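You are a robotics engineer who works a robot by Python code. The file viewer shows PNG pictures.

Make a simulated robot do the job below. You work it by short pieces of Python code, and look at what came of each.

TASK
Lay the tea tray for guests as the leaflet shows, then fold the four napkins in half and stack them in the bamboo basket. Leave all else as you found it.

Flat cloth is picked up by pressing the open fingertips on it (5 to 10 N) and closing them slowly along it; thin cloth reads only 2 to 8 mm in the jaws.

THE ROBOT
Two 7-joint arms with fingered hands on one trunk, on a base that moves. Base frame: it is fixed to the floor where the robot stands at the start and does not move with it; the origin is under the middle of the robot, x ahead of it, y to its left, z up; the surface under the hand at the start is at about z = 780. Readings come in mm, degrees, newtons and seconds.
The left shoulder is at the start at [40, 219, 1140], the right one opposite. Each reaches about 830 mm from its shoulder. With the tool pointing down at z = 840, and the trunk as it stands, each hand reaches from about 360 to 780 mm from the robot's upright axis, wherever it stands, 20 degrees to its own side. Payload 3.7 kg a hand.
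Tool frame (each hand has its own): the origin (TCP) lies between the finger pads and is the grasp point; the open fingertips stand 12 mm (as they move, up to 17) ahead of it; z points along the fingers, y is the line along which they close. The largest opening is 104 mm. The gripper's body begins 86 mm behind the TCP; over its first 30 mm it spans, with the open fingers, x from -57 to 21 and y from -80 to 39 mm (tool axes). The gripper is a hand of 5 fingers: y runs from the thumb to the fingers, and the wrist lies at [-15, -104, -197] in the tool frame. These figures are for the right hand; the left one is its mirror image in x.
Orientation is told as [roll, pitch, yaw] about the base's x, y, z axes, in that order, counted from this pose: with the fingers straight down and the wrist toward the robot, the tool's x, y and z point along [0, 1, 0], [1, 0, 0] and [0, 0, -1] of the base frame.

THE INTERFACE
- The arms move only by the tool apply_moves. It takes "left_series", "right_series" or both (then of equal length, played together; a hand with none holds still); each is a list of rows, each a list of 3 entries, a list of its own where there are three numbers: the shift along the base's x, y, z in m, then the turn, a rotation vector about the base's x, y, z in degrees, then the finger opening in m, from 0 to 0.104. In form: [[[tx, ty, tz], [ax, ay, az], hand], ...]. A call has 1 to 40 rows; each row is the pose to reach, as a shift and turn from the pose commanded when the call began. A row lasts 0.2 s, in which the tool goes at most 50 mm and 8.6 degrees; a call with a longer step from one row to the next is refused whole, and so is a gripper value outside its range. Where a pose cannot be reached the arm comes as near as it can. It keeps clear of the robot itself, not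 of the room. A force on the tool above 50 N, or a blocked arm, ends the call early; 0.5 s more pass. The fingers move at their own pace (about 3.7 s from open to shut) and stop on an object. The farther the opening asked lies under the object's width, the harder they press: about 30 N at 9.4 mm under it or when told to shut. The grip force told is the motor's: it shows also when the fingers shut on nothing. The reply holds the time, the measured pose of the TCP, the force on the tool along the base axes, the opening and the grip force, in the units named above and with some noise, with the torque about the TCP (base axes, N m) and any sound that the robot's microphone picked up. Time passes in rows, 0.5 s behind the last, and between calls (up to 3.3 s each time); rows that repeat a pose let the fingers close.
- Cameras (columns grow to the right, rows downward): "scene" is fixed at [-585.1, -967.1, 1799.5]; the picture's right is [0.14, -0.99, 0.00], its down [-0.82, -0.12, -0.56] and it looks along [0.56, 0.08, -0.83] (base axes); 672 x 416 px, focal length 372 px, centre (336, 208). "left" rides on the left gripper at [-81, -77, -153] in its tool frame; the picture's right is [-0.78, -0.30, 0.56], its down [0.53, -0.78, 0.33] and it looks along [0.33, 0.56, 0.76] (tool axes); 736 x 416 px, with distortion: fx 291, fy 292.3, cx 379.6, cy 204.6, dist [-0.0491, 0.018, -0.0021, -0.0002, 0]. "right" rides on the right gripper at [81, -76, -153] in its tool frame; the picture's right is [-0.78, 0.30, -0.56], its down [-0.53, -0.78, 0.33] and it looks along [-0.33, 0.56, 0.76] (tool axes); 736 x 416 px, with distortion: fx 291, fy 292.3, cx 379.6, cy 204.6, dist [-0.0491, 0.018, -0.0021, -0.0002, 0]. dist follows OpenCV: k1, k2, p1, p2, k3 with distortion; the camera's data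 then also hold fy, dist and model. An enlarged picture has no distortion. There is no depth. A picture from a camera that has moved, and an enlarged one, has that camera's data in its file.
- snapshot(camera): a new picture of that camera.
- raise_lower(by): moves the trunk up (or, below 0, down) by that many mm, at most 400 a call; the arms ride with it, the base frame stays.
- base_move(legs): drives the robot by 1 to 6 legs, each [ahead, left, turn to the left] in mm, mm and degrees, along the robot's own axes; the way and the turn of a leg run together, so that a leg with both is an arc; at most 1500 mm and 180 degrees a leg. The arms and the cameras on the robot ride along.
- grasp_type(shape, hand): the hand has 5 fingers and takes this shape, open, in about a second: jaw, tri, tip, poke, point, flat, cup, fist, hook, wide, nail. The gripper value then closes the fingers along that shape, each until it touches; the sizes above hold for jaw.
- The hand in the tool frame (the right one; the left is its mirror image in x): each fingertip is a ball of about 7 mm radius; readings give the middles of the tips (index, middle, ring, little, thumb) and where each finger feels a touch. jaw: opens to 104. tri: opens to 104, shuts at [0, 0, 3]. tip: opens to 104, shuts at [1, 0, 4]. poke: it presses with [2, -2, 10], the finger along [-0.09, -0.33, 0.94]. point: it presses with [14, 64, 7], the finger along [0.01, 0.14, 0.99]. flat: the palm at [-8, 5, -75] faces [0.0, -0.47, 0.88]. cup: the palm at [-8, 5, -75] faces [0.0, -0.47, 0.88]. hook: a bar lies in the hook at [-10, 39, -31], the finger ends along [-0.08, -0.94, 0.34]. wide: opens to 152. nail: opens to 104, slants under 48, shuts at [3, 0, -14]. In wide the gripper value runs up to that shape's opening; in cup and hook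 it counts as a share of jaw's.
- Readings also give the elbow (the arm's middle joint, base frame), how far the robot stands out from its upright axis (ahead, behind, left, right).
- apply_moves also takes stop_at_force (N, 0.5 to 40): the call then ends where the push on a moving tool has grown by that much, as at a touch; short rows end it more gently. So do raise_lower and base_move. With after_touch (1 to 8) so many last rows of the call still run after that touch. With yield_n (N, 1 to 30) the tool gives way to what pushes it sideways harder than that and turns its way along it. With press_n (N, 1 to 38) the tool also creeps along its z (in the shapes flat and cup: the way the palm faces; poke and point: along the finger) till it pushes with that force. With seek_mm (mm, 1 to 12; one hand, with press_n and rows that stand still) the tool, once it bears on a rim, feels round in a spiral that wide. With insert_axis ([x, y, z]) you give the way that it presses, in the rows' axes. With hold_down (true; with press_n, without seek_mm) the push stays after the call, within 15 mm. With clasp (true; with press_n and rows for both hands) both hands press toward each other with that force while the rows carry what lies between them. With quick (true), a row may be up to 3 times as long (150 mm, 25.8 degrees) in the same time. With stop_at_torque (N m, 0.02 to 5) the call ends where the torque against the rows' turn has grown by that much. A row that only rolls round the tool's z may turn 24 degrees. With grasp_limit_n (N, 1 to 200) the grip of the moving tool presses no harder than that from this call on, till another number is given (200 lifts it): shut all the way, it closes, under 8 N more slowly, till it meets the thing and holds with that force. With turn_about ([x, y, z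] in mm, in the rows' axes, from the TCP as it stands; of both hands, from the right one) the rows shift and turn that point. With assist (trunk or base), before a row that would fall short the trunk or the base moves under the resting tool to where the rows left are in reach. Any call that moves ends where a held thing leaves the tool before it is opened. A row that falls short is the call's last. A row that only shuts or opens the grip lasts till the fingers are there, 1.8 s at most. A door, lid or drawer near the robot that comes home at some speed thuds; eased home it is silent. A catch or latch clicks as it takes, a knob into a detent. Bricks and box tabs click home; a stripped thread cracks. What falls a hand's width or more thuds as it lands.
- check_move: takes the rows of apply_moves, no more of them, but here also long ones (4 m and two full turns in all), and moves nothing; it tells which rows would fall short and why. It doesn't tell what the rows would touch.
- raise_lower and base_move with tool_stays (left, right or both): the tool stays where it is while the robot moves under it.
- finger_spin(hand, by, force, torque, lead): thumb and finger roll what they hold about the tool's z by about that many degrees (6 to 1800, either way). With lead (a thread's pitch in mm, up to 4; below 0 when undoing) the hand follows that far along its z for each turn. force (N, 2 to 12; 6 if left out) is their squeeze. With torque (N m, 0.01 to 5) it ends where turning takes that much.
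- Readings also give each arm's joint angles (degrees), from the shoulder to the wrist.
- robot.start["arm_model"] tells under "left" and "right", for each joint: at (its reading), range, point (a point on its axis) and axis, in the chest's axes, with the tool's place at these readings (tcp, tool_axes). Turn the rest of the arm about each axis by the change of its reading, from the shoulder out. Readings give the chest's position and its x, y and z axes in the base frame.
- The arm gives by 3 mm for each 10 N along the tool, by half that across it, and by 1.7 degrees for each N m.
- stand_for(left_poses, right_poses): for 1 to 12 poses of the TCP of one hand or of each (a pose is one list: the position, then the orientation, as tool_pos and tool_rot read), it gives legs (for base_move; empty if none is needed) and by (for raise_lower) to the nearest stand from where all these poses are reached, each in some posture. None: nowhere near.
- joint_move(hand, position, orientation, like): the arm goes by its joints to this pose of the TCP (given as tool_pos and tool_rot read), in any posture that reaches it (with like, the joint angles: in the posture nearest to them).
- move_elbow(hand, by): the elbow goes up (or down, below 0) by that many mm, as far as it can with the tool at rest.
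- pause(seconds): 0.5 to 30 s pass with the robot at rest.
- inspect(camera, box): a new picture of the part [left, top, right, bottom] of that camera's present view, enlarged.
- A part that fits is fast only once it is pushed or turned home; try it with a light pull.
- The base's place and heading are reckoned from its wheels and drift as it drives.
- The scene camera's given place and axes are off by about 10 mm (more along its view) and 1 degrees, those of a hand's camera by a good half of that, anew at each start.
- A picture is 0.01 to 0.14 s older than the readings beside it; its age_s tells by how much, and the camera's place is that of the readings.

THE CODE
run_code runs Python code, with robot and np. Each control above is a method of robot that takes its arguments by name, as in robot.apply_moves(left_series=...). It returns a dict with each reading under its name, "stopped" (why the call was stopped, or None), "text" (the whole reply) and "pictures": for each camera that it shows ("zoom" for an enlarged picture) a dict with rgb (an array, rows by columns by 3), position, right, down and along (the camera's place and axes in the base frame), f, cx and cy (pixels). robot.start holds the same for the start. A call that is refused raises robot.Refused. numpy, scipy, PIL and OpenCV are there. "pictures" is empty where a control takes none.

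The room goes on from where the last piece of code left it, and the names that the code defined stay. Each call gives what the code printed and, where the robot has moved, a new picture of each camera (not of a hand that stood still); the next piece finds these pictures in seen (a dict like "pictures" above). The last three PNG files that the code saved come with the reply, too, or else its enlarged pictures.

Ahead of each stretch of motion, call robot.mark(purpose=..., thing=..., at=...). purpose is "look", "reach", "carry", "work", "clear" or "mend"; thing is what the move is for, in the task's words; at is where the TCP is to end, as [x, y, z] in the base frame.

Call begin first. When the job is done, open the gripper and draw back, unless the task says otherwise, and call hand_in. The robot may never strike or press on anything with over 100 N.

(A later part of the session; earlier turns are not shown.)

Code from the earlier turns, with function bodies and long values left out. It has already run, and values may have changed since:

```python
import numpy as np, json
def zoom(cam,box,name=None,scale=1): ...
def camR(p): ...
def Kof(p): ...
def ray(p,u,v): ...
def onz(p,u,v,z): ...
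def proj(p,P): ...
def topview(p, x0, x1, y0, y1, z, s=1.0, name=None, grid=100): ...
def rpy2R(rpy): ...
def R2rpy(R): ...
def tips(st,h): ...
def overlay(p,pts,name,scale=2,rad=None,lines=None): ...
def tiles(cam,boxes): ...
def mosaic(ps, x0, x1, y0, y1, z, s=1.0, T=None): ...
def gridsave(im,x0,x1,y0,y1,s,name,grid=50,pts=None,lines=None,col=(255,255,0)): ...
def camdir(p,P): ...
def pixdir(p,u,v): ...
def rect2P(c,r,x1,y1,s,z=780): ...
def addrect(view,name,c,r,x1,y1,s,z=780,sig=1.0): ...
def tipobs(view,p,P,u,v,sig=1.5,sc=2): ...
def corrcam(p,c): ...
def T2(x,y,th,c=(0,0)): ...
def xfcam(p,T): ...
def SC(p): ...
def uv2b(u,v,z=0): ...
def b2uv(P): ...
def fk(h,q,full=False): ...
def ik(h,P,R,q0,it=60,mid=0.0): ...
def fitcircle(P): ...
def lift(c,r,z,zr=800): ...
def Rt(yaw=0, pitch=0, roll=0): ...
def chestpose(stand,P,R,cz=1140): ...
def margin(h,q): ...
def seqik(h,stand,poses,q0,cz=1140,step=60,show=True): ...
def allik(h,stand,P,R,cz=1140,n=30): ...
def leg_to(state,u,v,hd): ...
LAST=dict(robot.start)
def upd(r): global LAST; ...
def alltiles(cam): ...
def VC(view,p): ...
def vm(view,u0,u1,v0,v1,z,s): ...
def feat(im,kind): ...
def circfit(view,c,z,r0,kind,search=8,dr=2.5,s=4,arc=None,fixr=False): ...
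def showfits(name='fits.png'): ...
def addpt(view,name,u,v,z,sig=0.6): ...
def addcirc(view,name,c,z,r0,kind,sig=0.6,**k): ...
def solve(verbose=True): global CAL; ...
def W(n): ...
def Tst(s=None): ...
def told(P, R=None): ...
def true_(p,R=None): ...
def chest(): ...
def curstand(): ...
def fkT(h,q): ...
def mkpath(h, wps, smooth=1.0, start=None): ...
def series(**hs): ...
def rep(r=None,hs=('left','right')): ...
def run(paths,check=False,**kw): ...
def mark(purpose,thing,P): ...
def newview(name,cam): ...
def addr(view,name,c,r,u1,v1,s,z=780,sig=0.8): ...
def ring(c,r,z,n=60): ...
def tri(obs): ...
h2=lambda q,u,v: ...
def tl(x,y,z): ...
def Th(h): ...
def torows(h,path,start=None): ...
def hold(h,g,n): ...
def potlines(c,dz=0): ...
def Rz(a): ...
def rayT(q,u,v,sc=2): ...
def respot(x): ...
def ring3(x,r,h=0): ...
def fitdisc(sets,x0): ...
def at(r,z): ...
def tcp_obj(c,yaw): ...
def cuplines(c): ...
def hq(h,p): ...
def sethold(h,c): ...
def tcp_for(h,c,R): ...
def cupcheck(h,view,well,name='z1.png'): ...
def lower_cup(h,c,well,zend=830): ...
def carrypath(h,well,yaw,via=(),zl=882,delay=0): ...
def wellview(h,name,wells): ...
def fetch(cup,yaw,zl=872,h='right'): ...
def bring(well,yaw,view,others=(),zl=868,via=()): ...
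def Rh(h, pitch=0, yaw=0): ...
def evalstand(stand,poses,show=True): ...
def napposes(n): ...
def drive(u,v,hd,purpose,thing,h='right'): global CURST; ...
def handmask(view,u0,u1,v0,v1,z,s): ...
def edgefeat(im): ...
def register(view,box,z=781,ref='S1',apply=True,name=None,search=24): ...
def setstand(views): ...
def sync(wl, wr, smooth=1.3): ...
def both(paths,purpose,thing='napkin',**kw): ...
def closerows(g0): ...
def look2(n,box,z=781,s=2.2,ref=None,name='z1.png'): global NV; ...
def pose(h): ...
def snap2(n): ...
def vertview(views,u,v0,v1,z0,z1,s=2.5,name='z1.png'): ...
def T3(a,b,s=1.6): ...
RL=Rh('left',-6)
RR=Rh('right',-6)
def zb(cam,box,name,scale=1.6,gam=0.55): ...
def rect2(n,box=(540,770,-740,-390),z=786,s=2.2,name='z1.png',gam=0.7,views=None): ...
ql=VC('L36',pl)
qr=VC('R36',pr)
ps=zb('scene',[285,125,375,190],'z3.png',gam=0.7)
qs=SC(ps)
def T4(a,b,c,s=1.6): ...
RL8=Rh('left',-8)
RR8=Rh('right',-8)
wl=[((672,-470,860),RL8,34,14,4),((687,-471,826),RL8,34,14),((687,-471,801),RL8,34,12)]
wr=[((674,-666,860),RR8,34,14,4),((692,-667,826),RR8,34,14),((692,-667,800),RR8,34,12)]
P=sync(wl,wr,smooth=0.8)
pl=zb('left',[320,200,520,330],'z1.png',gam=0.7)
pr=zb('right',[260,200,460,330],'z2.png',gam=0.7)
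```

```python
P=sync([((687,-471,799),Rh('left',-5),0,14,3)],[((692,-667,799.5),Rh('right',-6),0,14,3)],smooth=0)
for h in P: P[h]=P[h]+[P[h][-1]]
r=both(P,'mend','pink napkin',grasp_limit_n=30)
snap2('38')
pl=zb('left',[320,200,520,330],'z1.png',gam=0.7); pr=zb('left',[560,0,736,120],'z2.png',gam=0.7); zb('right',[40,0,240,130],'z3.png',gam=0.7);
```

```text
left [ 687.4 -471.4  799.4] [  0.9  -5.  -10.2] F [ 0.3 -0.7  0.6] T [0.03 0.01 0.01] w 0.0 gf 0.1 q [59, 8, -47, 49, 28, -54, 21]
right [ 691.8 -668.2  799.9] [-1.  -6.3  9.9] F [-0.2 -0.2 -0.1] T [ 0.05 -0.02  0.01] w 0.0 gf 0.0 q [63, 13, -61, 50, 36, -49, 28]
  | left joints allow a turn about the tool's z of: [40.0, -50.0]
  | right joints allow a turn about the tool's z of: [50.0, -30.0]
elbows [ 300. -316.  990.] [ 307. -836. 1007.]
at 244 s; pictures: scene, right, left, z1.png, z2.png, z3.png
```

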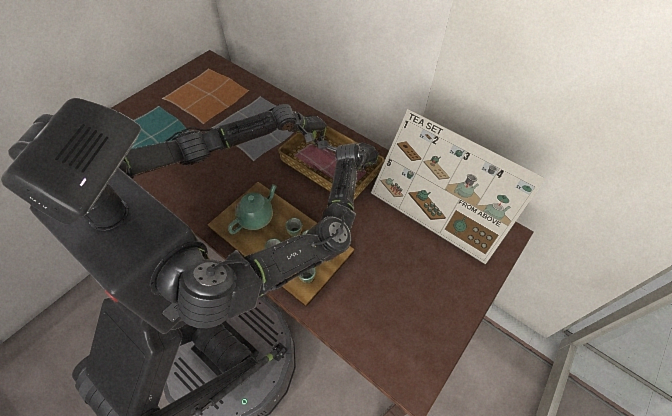

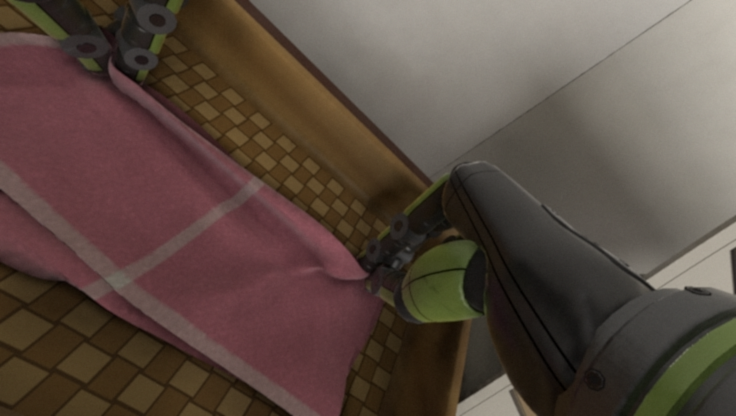

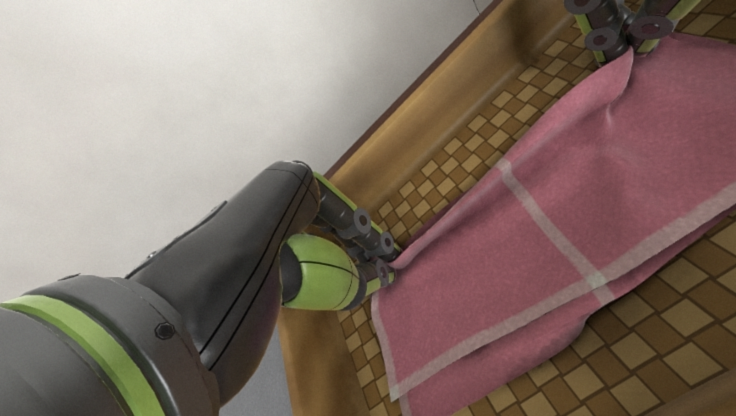

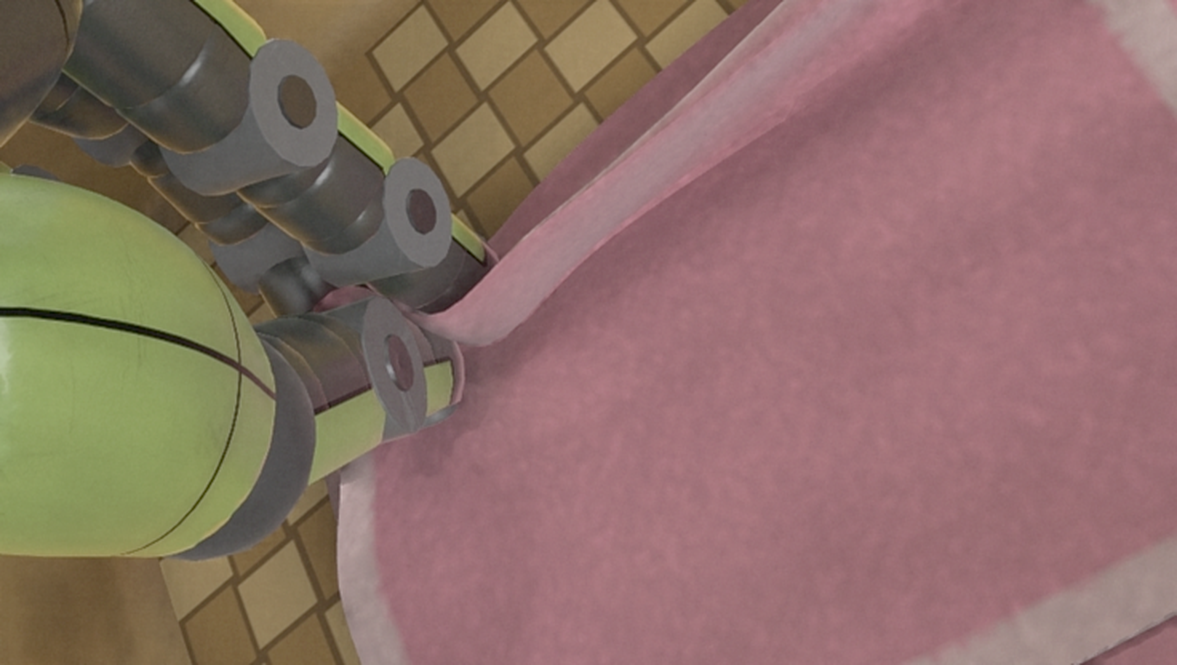

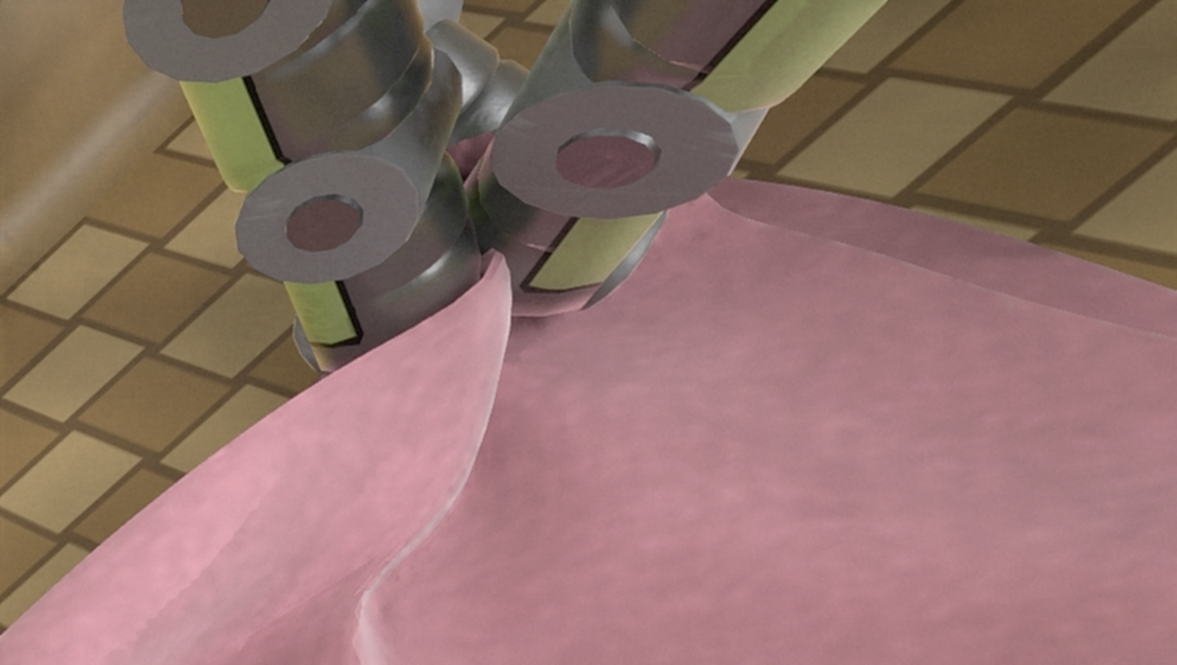

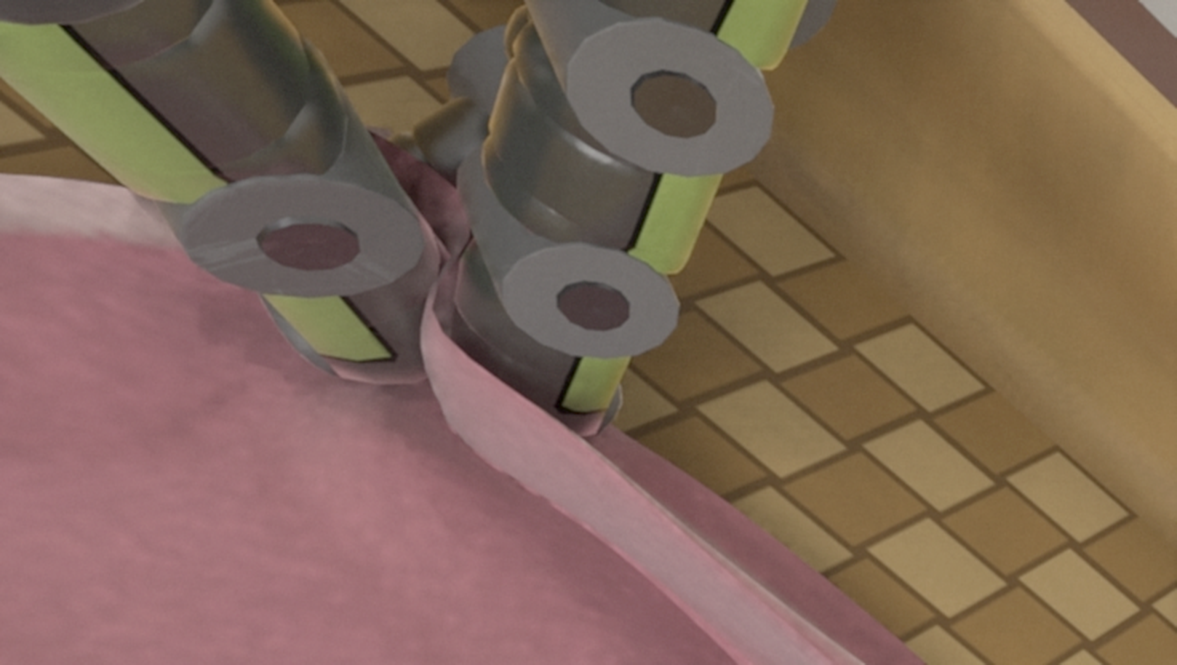

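```python
r=robot.snapshot(camera='scene'); print(r['text'][:1500]); print({k:LAST[k] for k in LAST if 'grip' in k or 'finger' in k or 'touch' in k})
```

```text
taken
{'left_grip_width': 0.0, 'left_grip_force': 0.1, 'left_fingertips': [[-9.9, 2.9, 4.6], [8.8, 4.9, 4.4], [25.5, -6.5, -55.7], [35.7, -7.6, -62.2], [0.0, -9.2, 3.1]], 'right_grip_width': 0.0, 'right_grip_force': 0.0, 'right_fingertips': [[9.9, 3.6, 4.5], [-8.3, 4.4, 5.3], [-25.6, -6.4, -54.9], [-35.7, -8.0, -61.6], [0.1, -10.9, 2.9]], 'right_touch': [[8.9, 19.5, 3.5], [-7.0, 21.7, 3.9], None, None, [0.6, -26.8, 3.0]], 'left_touch': [None, None, None, None, [-0.1, -54.9, 9.7]]}
at 244 s; pictures: none, as the robot has not moved
```

```python
r=upd(robot.pause(seconds=0.5)); rep(r); print({k:LAST[k] for k in LAST if 'finger' in k})
pr=zb('left',[560,0,736,120],'z2.png',gam=0.7); zb('right',[40,0,240,130],'z3.png',gam=0.7);
```

```text
left [ 687.1 -472.4  799.6] [  0.8  -5.  -10.2] F [ 0.1 -3.   0.1] T [ 0.01 -0.03  0.02] w 0.0 gf 30.3 q [59, 8, -47, 49, 28, -54, 21]
right [ 691.7 -666.6  800.6] [-0.9 -6.   9.9] F [-0.3  2.7 -0.2] T [ 0.08 -0.03 -0.03] w 0.0 gf 29.7 q [63, 13, -61, 50, 36, -49, 28]
  | left_mean force: [-1.44, -2.67, 0.1]
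  | right_mean force: [1.23, 2.5, -0.01]
{'left_fingertips': [[-9.9, 1.0, 3.7], [8.9, 4.4, 4.1], [25.4, -5.7, -65.5], [37.3, -6.4, -70.0], [0.5, -6.0, 3.4]], 'right_fingertips': [[9.0, -0.9, 2.8], [-7.9, 2.3, 4.1], [-24.9, -5.9, -64.7], [-37.2, -5.9, -70.0], [-1.7, -7.9, 3.5]]}
at 244 s; pictures: scene, z2.png, z3.png
```

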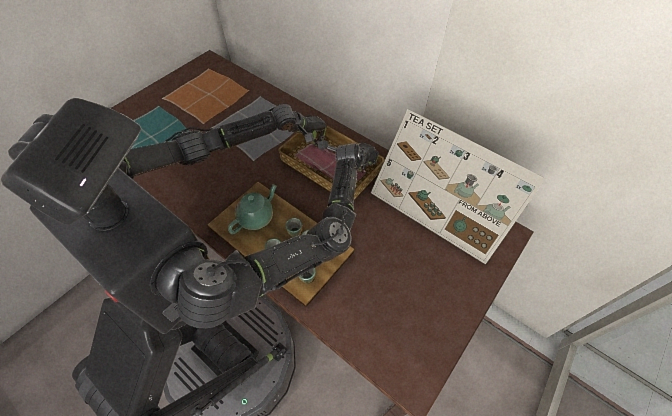

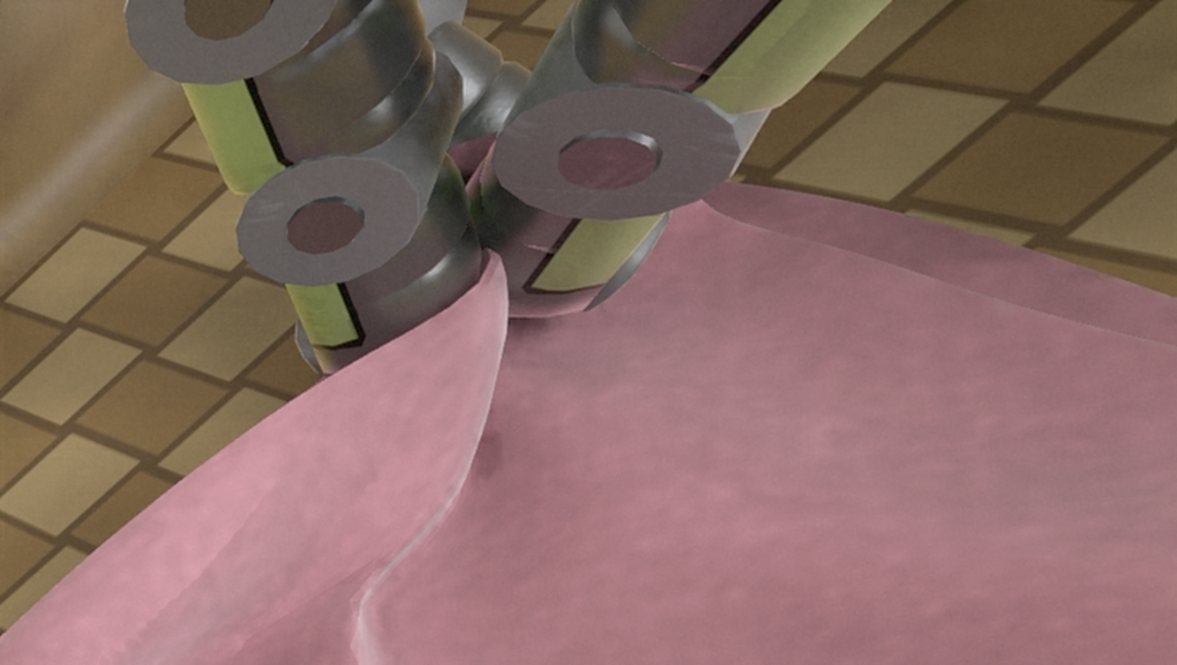

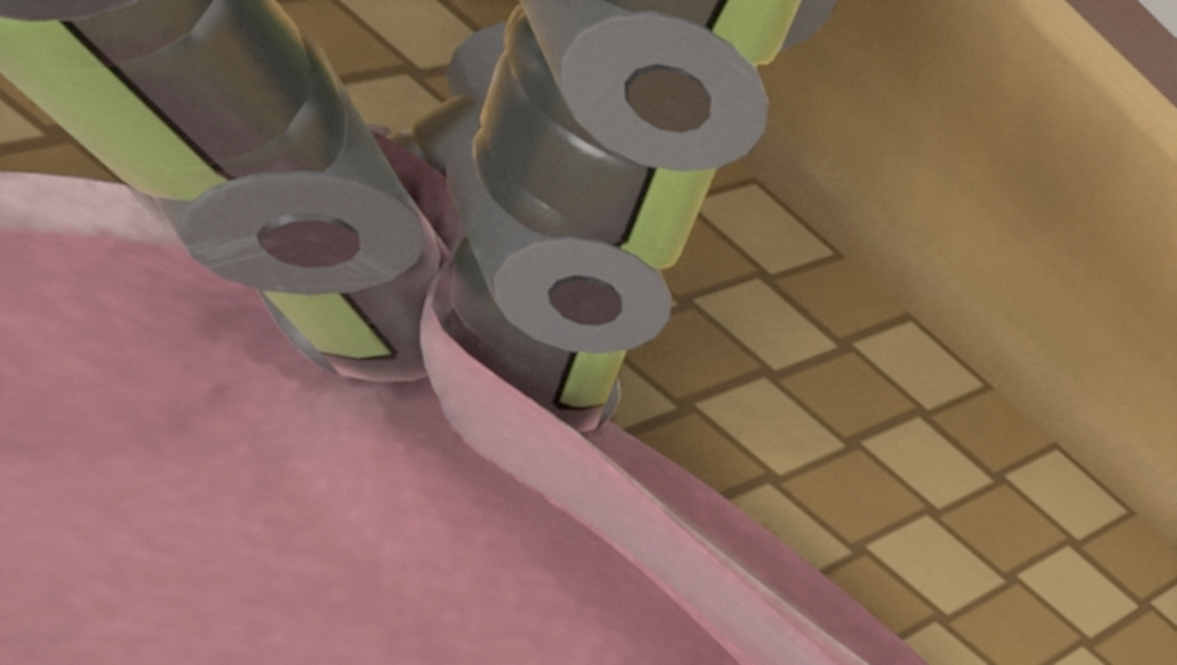

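```python
wl=[((672,-473,845),RL,0,18),((625,-473,905),RL,0,28),((590,-473,950),RL,0,28)]
wr=[((675,-665.5,845),RR,0,18),((627,-665.5,905),RR,0,28),((590,-665.5,950),RR,0,28)]
P=sync(wl,wr,smooth=1.0); print(len(P['left']))
r=both(P,'mend','pink napkin')
snap2('39')
pl=zb('left',[340,0,736,380],'z1.png',gam=0.7); pr=zb('right',[0,0,420,380],'z2.png',gam=0.7); ps=zb('scene',[275,105,385,195],'z3.png',gam=0.7)
```

```text
10
left [ 590.2 -472.   949.4] [ 1.5 -5.8 -9.9] F [ 0.2 -2.5 -0.6] T [ 0.04 -0.    0.02] w 0.0 gf 29.9 q [60, 19, -44, 92, 30, -87, 33]
right [ 590.  -666.5  950.1] [-0.9 -6.   9.9] F [-0.1  2.1 -0.3] T [ 0.04 -0.01 -0.03] w 0.0 gf 29.9 q [67, 28, -58, 93, 39, -80, 42]
  | left joints allow a turn about the tool's z of: [100.0, -60.0]
  | right joints allow a turn about the tool's z of: [120.0, -110.0]
elbows [ 293. -253. 1001.] [ 295. -917. 1039.]
at 247 s; pictures: scene, right, left, z1.png, z2.png, z3.png
```

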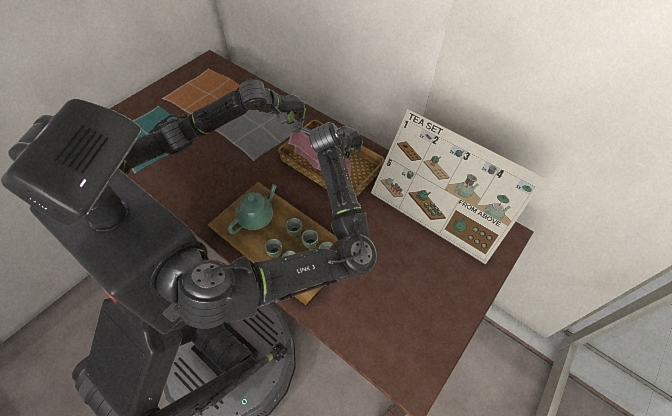

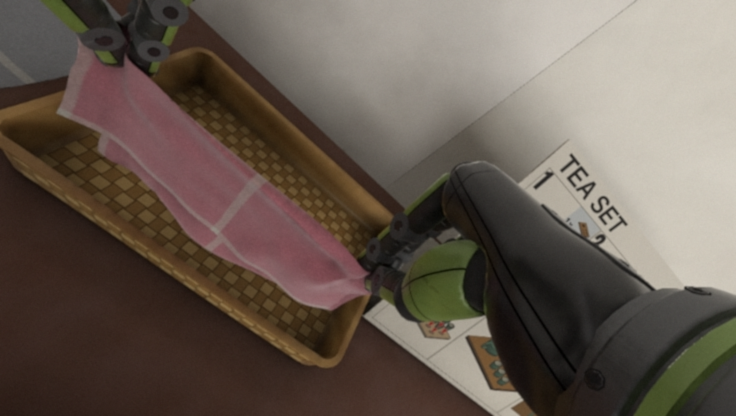

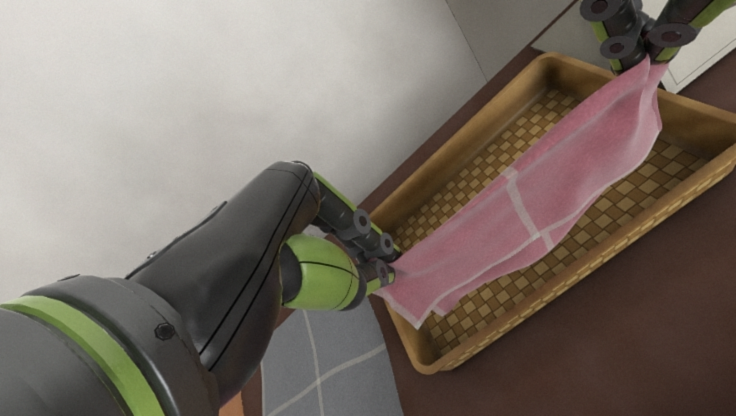

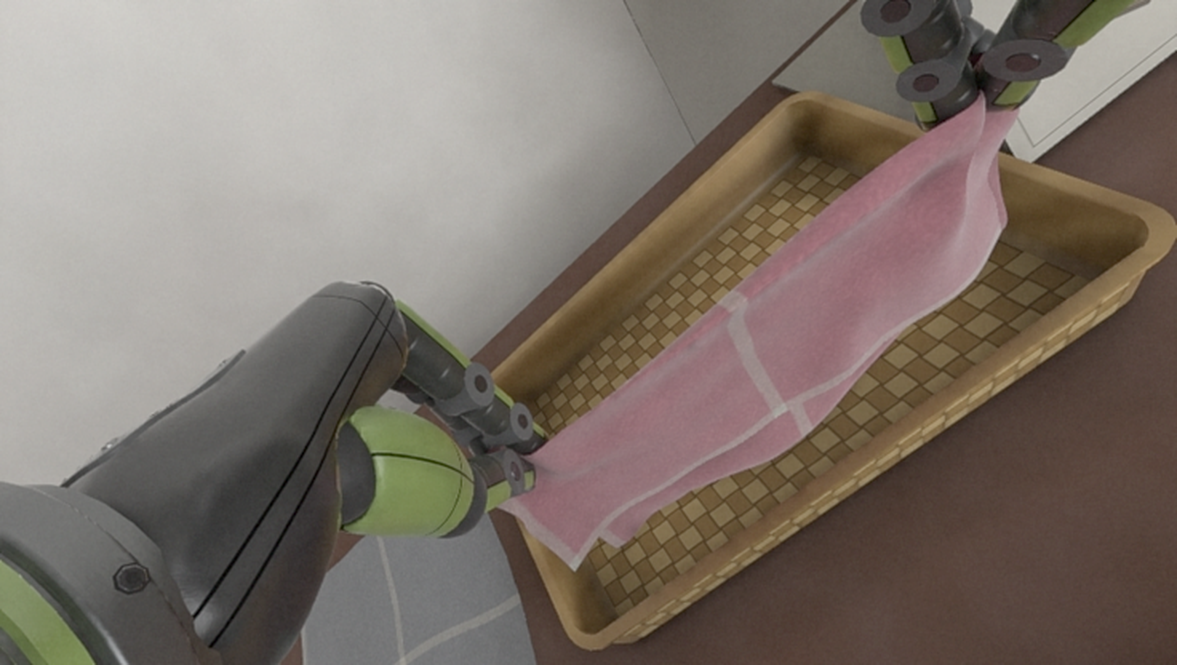

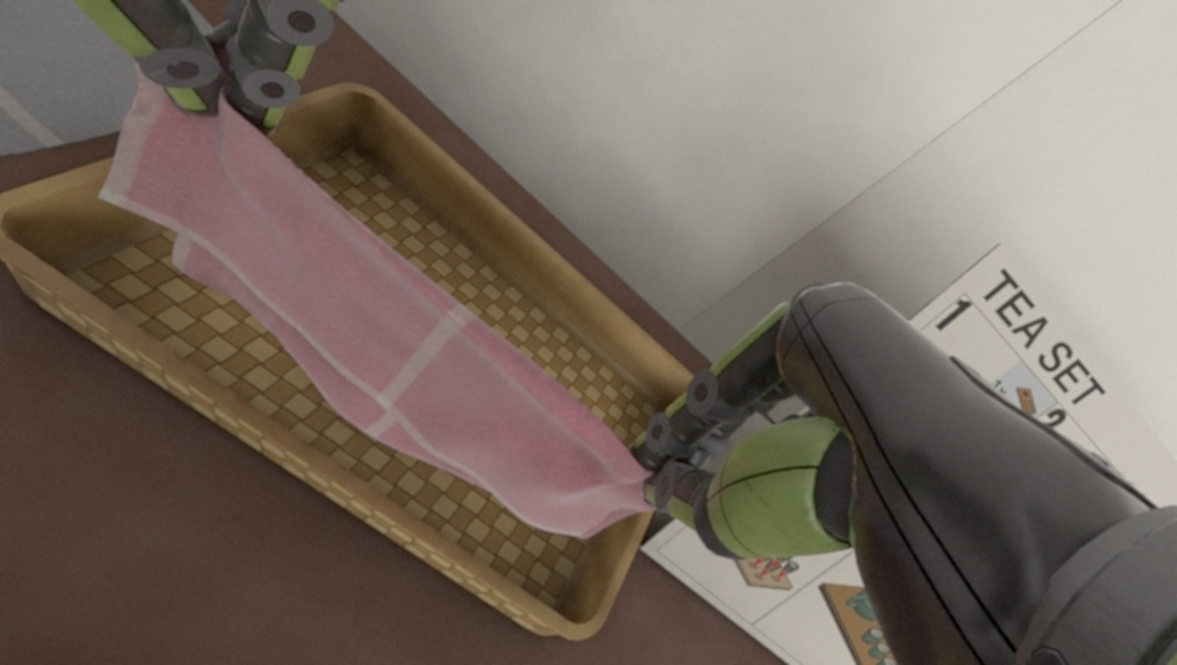

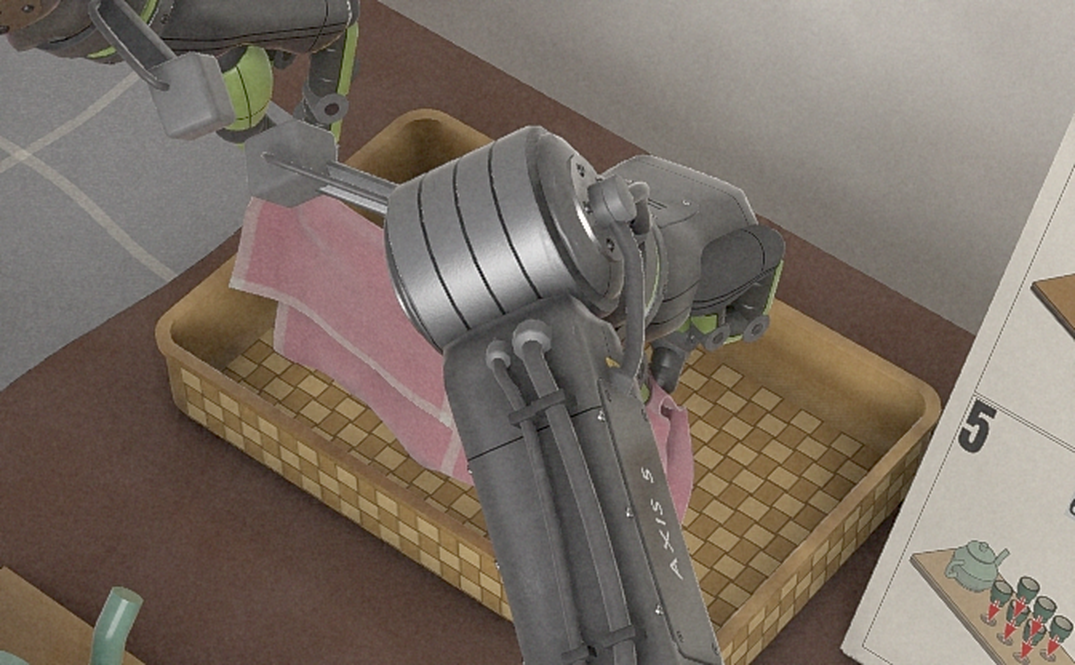

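```python
ql=VC('L39',pl); qr=VC('R39',pr); qs=SC(ps)
for n,a,b,c in [('near-left',(575,570),(100,194),(229,286)),('far-left',(617,548),(173,262),(273,348)),('near mid',(776,416),(380,402),(447,421)),('far mid',(803,437),(370,432),(445,472))]:
    print(n,np.round(T4(a,b,c),0),np.round(T3(a,b),0))
print('near-right',T3((1005,224),(584,538)).round(0),'crest mid',T3((735,296),(463,312)).round(0))
```

```text
near-left [ 578. -435.  858.] [ 579. -431.  853.]
far-left [ 591. -445.  811.] [ 595. -440.  800.]
near mid [ 583. -562.  849.] [ 585. -562.  840.]
far mid [ 576. -566.  823.] [ 580. -566.  811.]
near-right [ 586. -683.  854.] crest mid [ 581. -573.  954.]
at 247 s; pictures: none, as the robot has not moved
```

```python
Lp=[(573,-473,930),(575,-473,925),(614,-473,909),(600,-473,890),(592,-473,885),(622,-473,872),(646,-473,852)]
Rp=[(573,-665,917),(575,-665,912),(614,-665,896),(600,-665,895),(591,-665,894),(621,-665,881),(649,-665,858)]
sp=[16,8,14,14,10,15,15]
P=sync([(p,RL,0,s) for p,s in zip(Lp,sp)],[(p,RR,0,s) for p,s in zip(Rp,sp)],smooth=0.5); print(len(P['left']))
print(np.round([p[0] for p in P['left']],0).tolist())
r=both(P,'mend','pink napkin')
snap2('40'); rect2('40')
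pl=zb('left',[340,0,736,400],'z2.png',gam=0.7); ps=zb('scene',[275,105,385,195],'z3.png',gam=0.7)
```

```text
15
[[587.0, -472.0, 946.0], [580.0, -473.0, 938.0], [574.0, -473.0, 930.0], [579.0, -473.0, 923.0], [591.0, -473.0, 918.0], [603.0, -473.0, 913.0], [612.0, -473.0, 908.0], [605.0, -473.0, 897.0], [597.0, -473.0, 888.0], [597.0, -473.0, 883.0], [610.0, -473.0, 877.0], [622.0, -473.0, 871.0], [632.0, -473.0, 863.0], [642.0, -473.0, 856.0], [646.0, -473.0, 852.0]]
left [ 646.1 -473.1  851.9] [  0.7  -6.2 -10.2] F [ 0.1 -0.5 -0.5] T [ 0.02 -0.03  0.01] w 0.0 gf 29.9 q [56, 15, -46, 72, 26, -68, 28]
right [ 648.7 -664.6  857.9] [-1.2 -5.5 10.4] F [-0.2  0.1 -0.1] T [0.03 0.02 0.  ] w 0.0 gf 29.8 q [63, 21, -61, 72, 36, -63, 36]
  | left joints allow a turn about the tool's z of: [70.0, -80.0]
  | right joints allow a turn about the tool's z of: [80.0, -70.0]
elbows [ 287. -277.  977.] [ 299. -880. 1013.]
at 250 s; pictures: scene, right, left, z1.png, z2.png, z3.png
```

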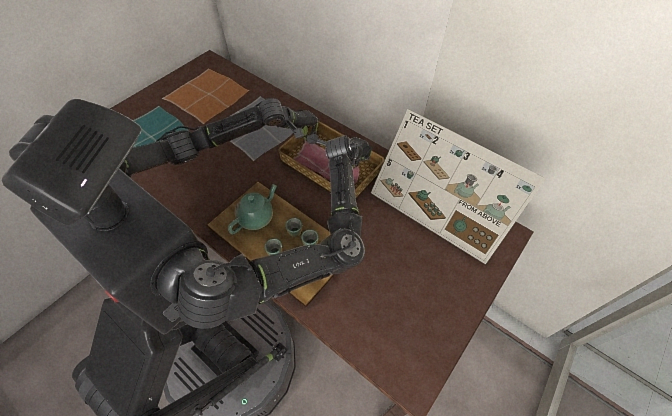

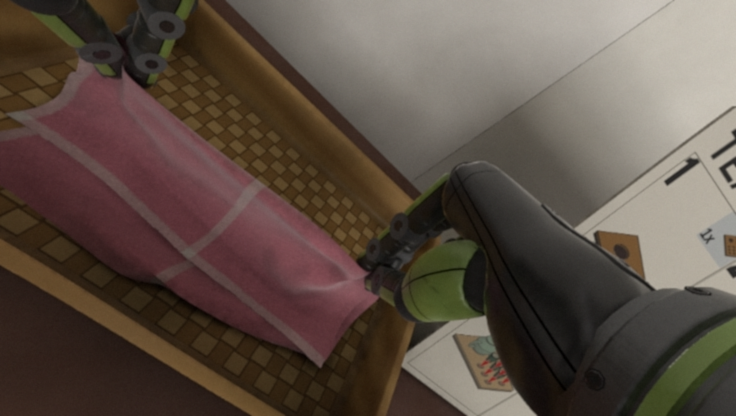

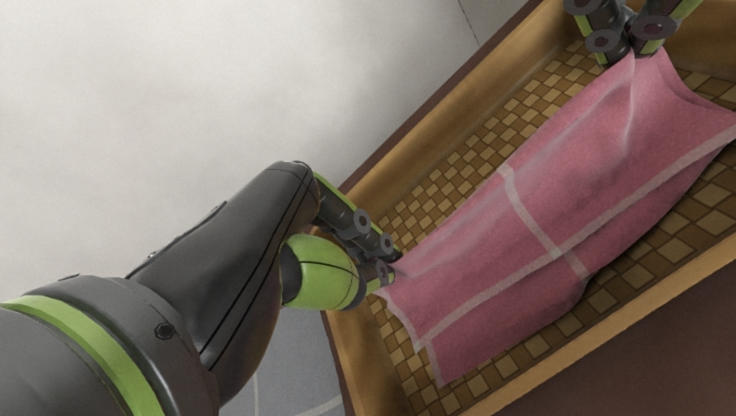

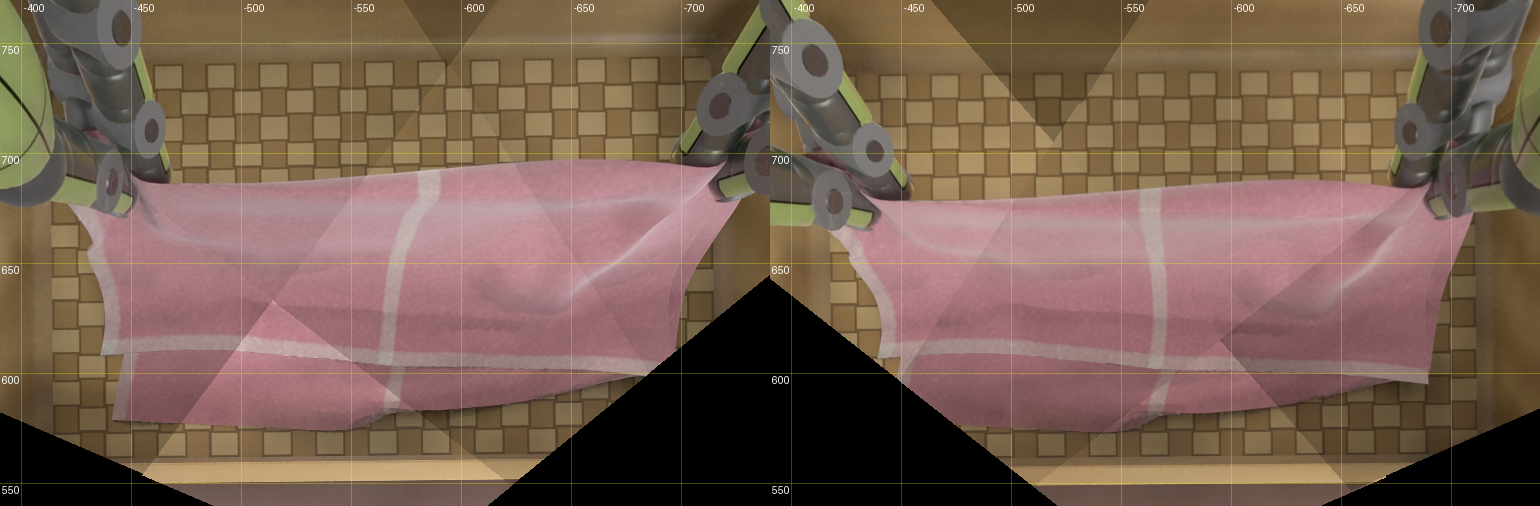

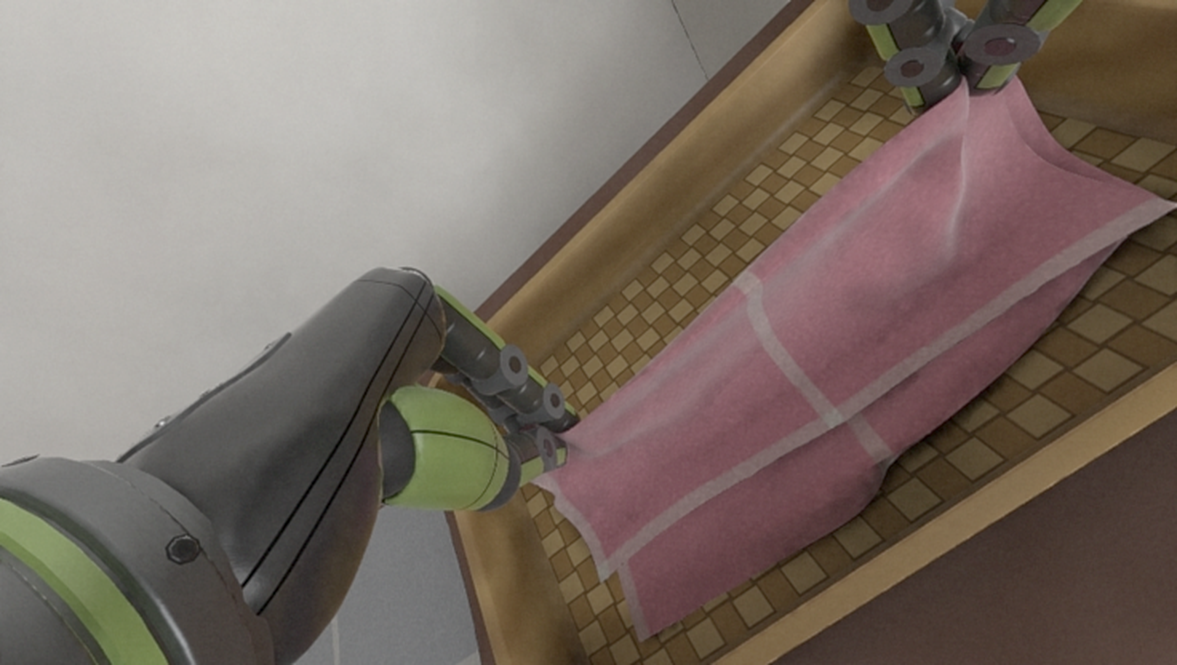

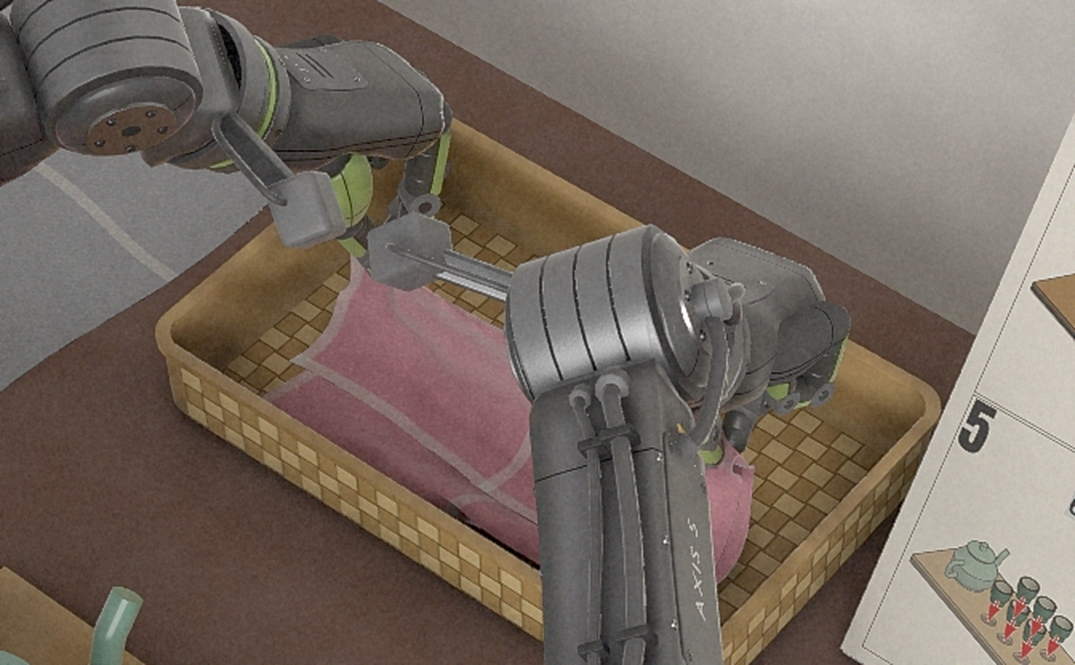

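```python
zb('left',[560,130,736,310],'z1.png',gam=0.5); zb('right',[110,230,350,380],'z2.png',gam=0.5); zb('scene',[305,150,365,190],'z3.png',gam=0.5);
```

```text
at 250 s; pictures: z1.png, z2.png, z3.png
```

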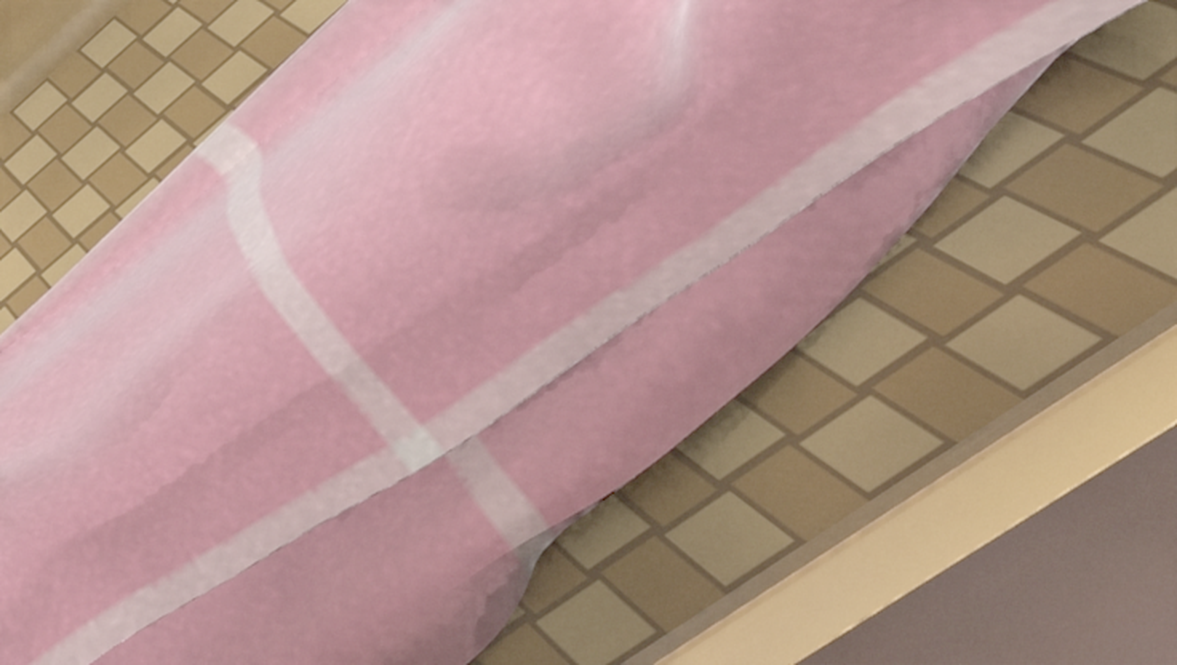

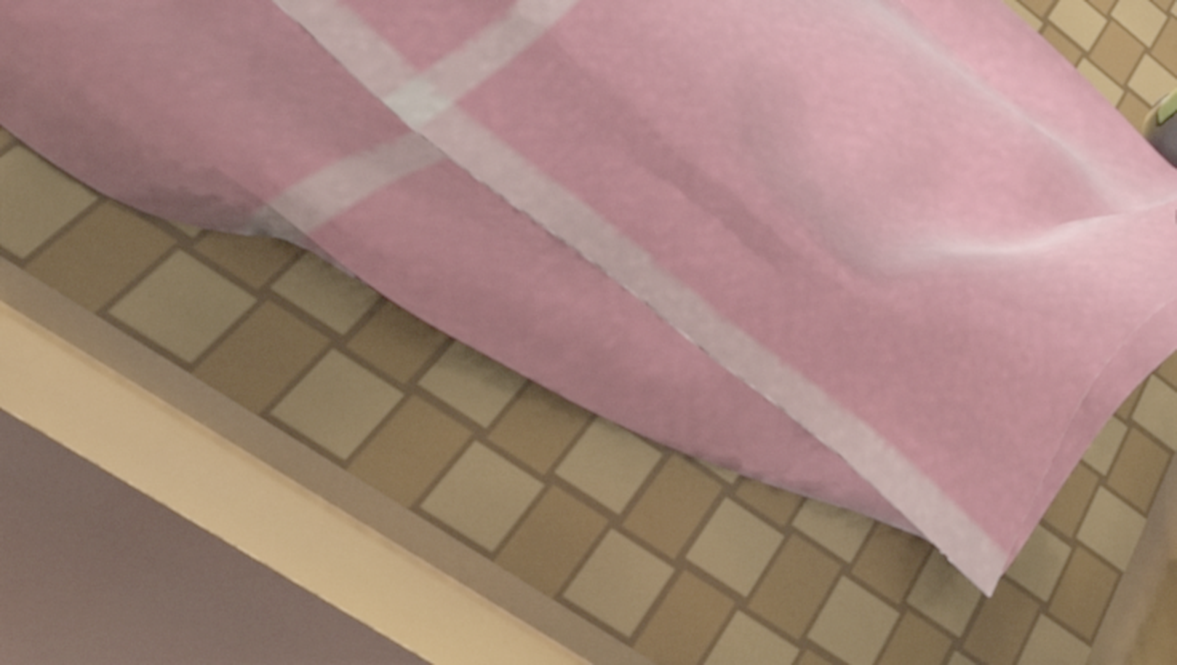

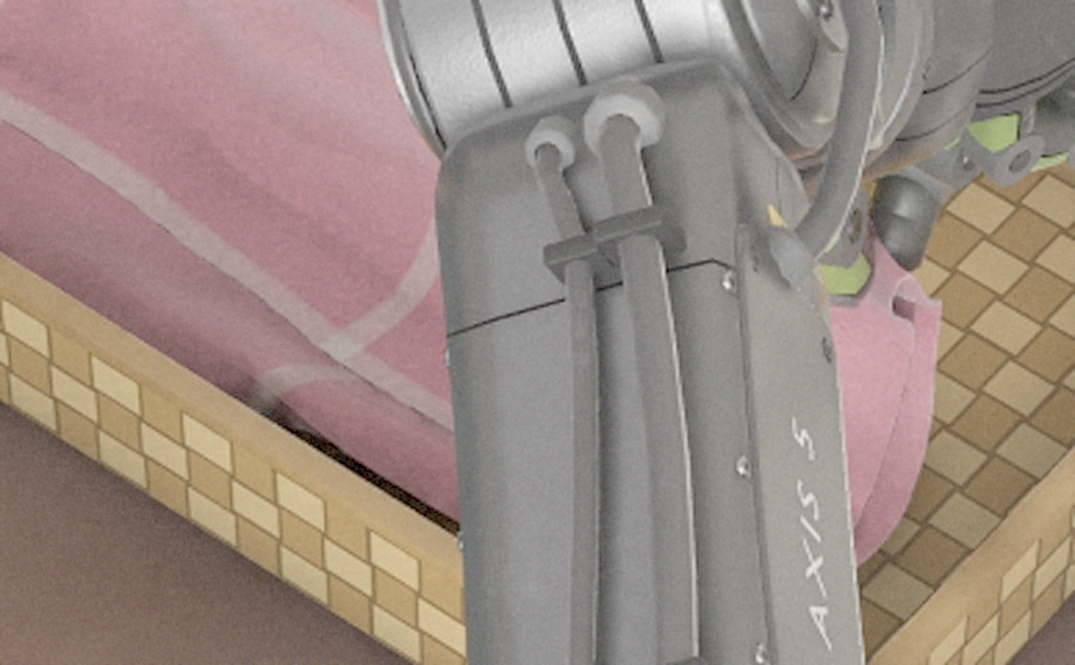

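```python
pts=[(604,930),(566,978),(528,976),(528,928),(600,905),(655,880),(687,868)]
sp=[36,36,30,26,24,22,16]
P=sync([((u,-473,z+2),RL,0,s) for (u,z),s in zip(pts,sp)],[((u,-665,z-2),RR,0,s) for (u,z),s in zip(pts,sp)],smooth=0.8); print(len(P['left']))
r=both(P,'mend','pink napkin')
snap2('41'); rect2('41')
pl=zb('left',[340,0,736,416],'z2.png',gam=0.6); ps=zb('scene',[275,105,385,195],'z3.png',gam=0.6)
```

```text
18
left [ 687.  -472.8  870.5] [ 1.3 -5.7 -9.9] F [ 0.  -1.4 -0.7] T [ 0.04 -0.05  0.02] w 0.0 gf 29.6 q [63, 10, -46, 57, 29, -64, 23]
right [ 687.3 -665.4  866.1] [-0.9 -6.   9.8] F [-0.1  0.9  0. ] T [ 0.03  0.03 -0.02] w 0.0 gf 29.6 q [67, 16, -60, 58, 38, -58, 30]
  | left joints allow a turn about the tool's z of: [50.0, -60.0]
  | right joints allow a turn about the tool's z of: [60.0, -50.0]
elbows [ 310. -304. 1012.] [ 314. -852. 1030.]
at 255 s; pictures: scene, right, left, z1.png, z2.png, z3.png
```

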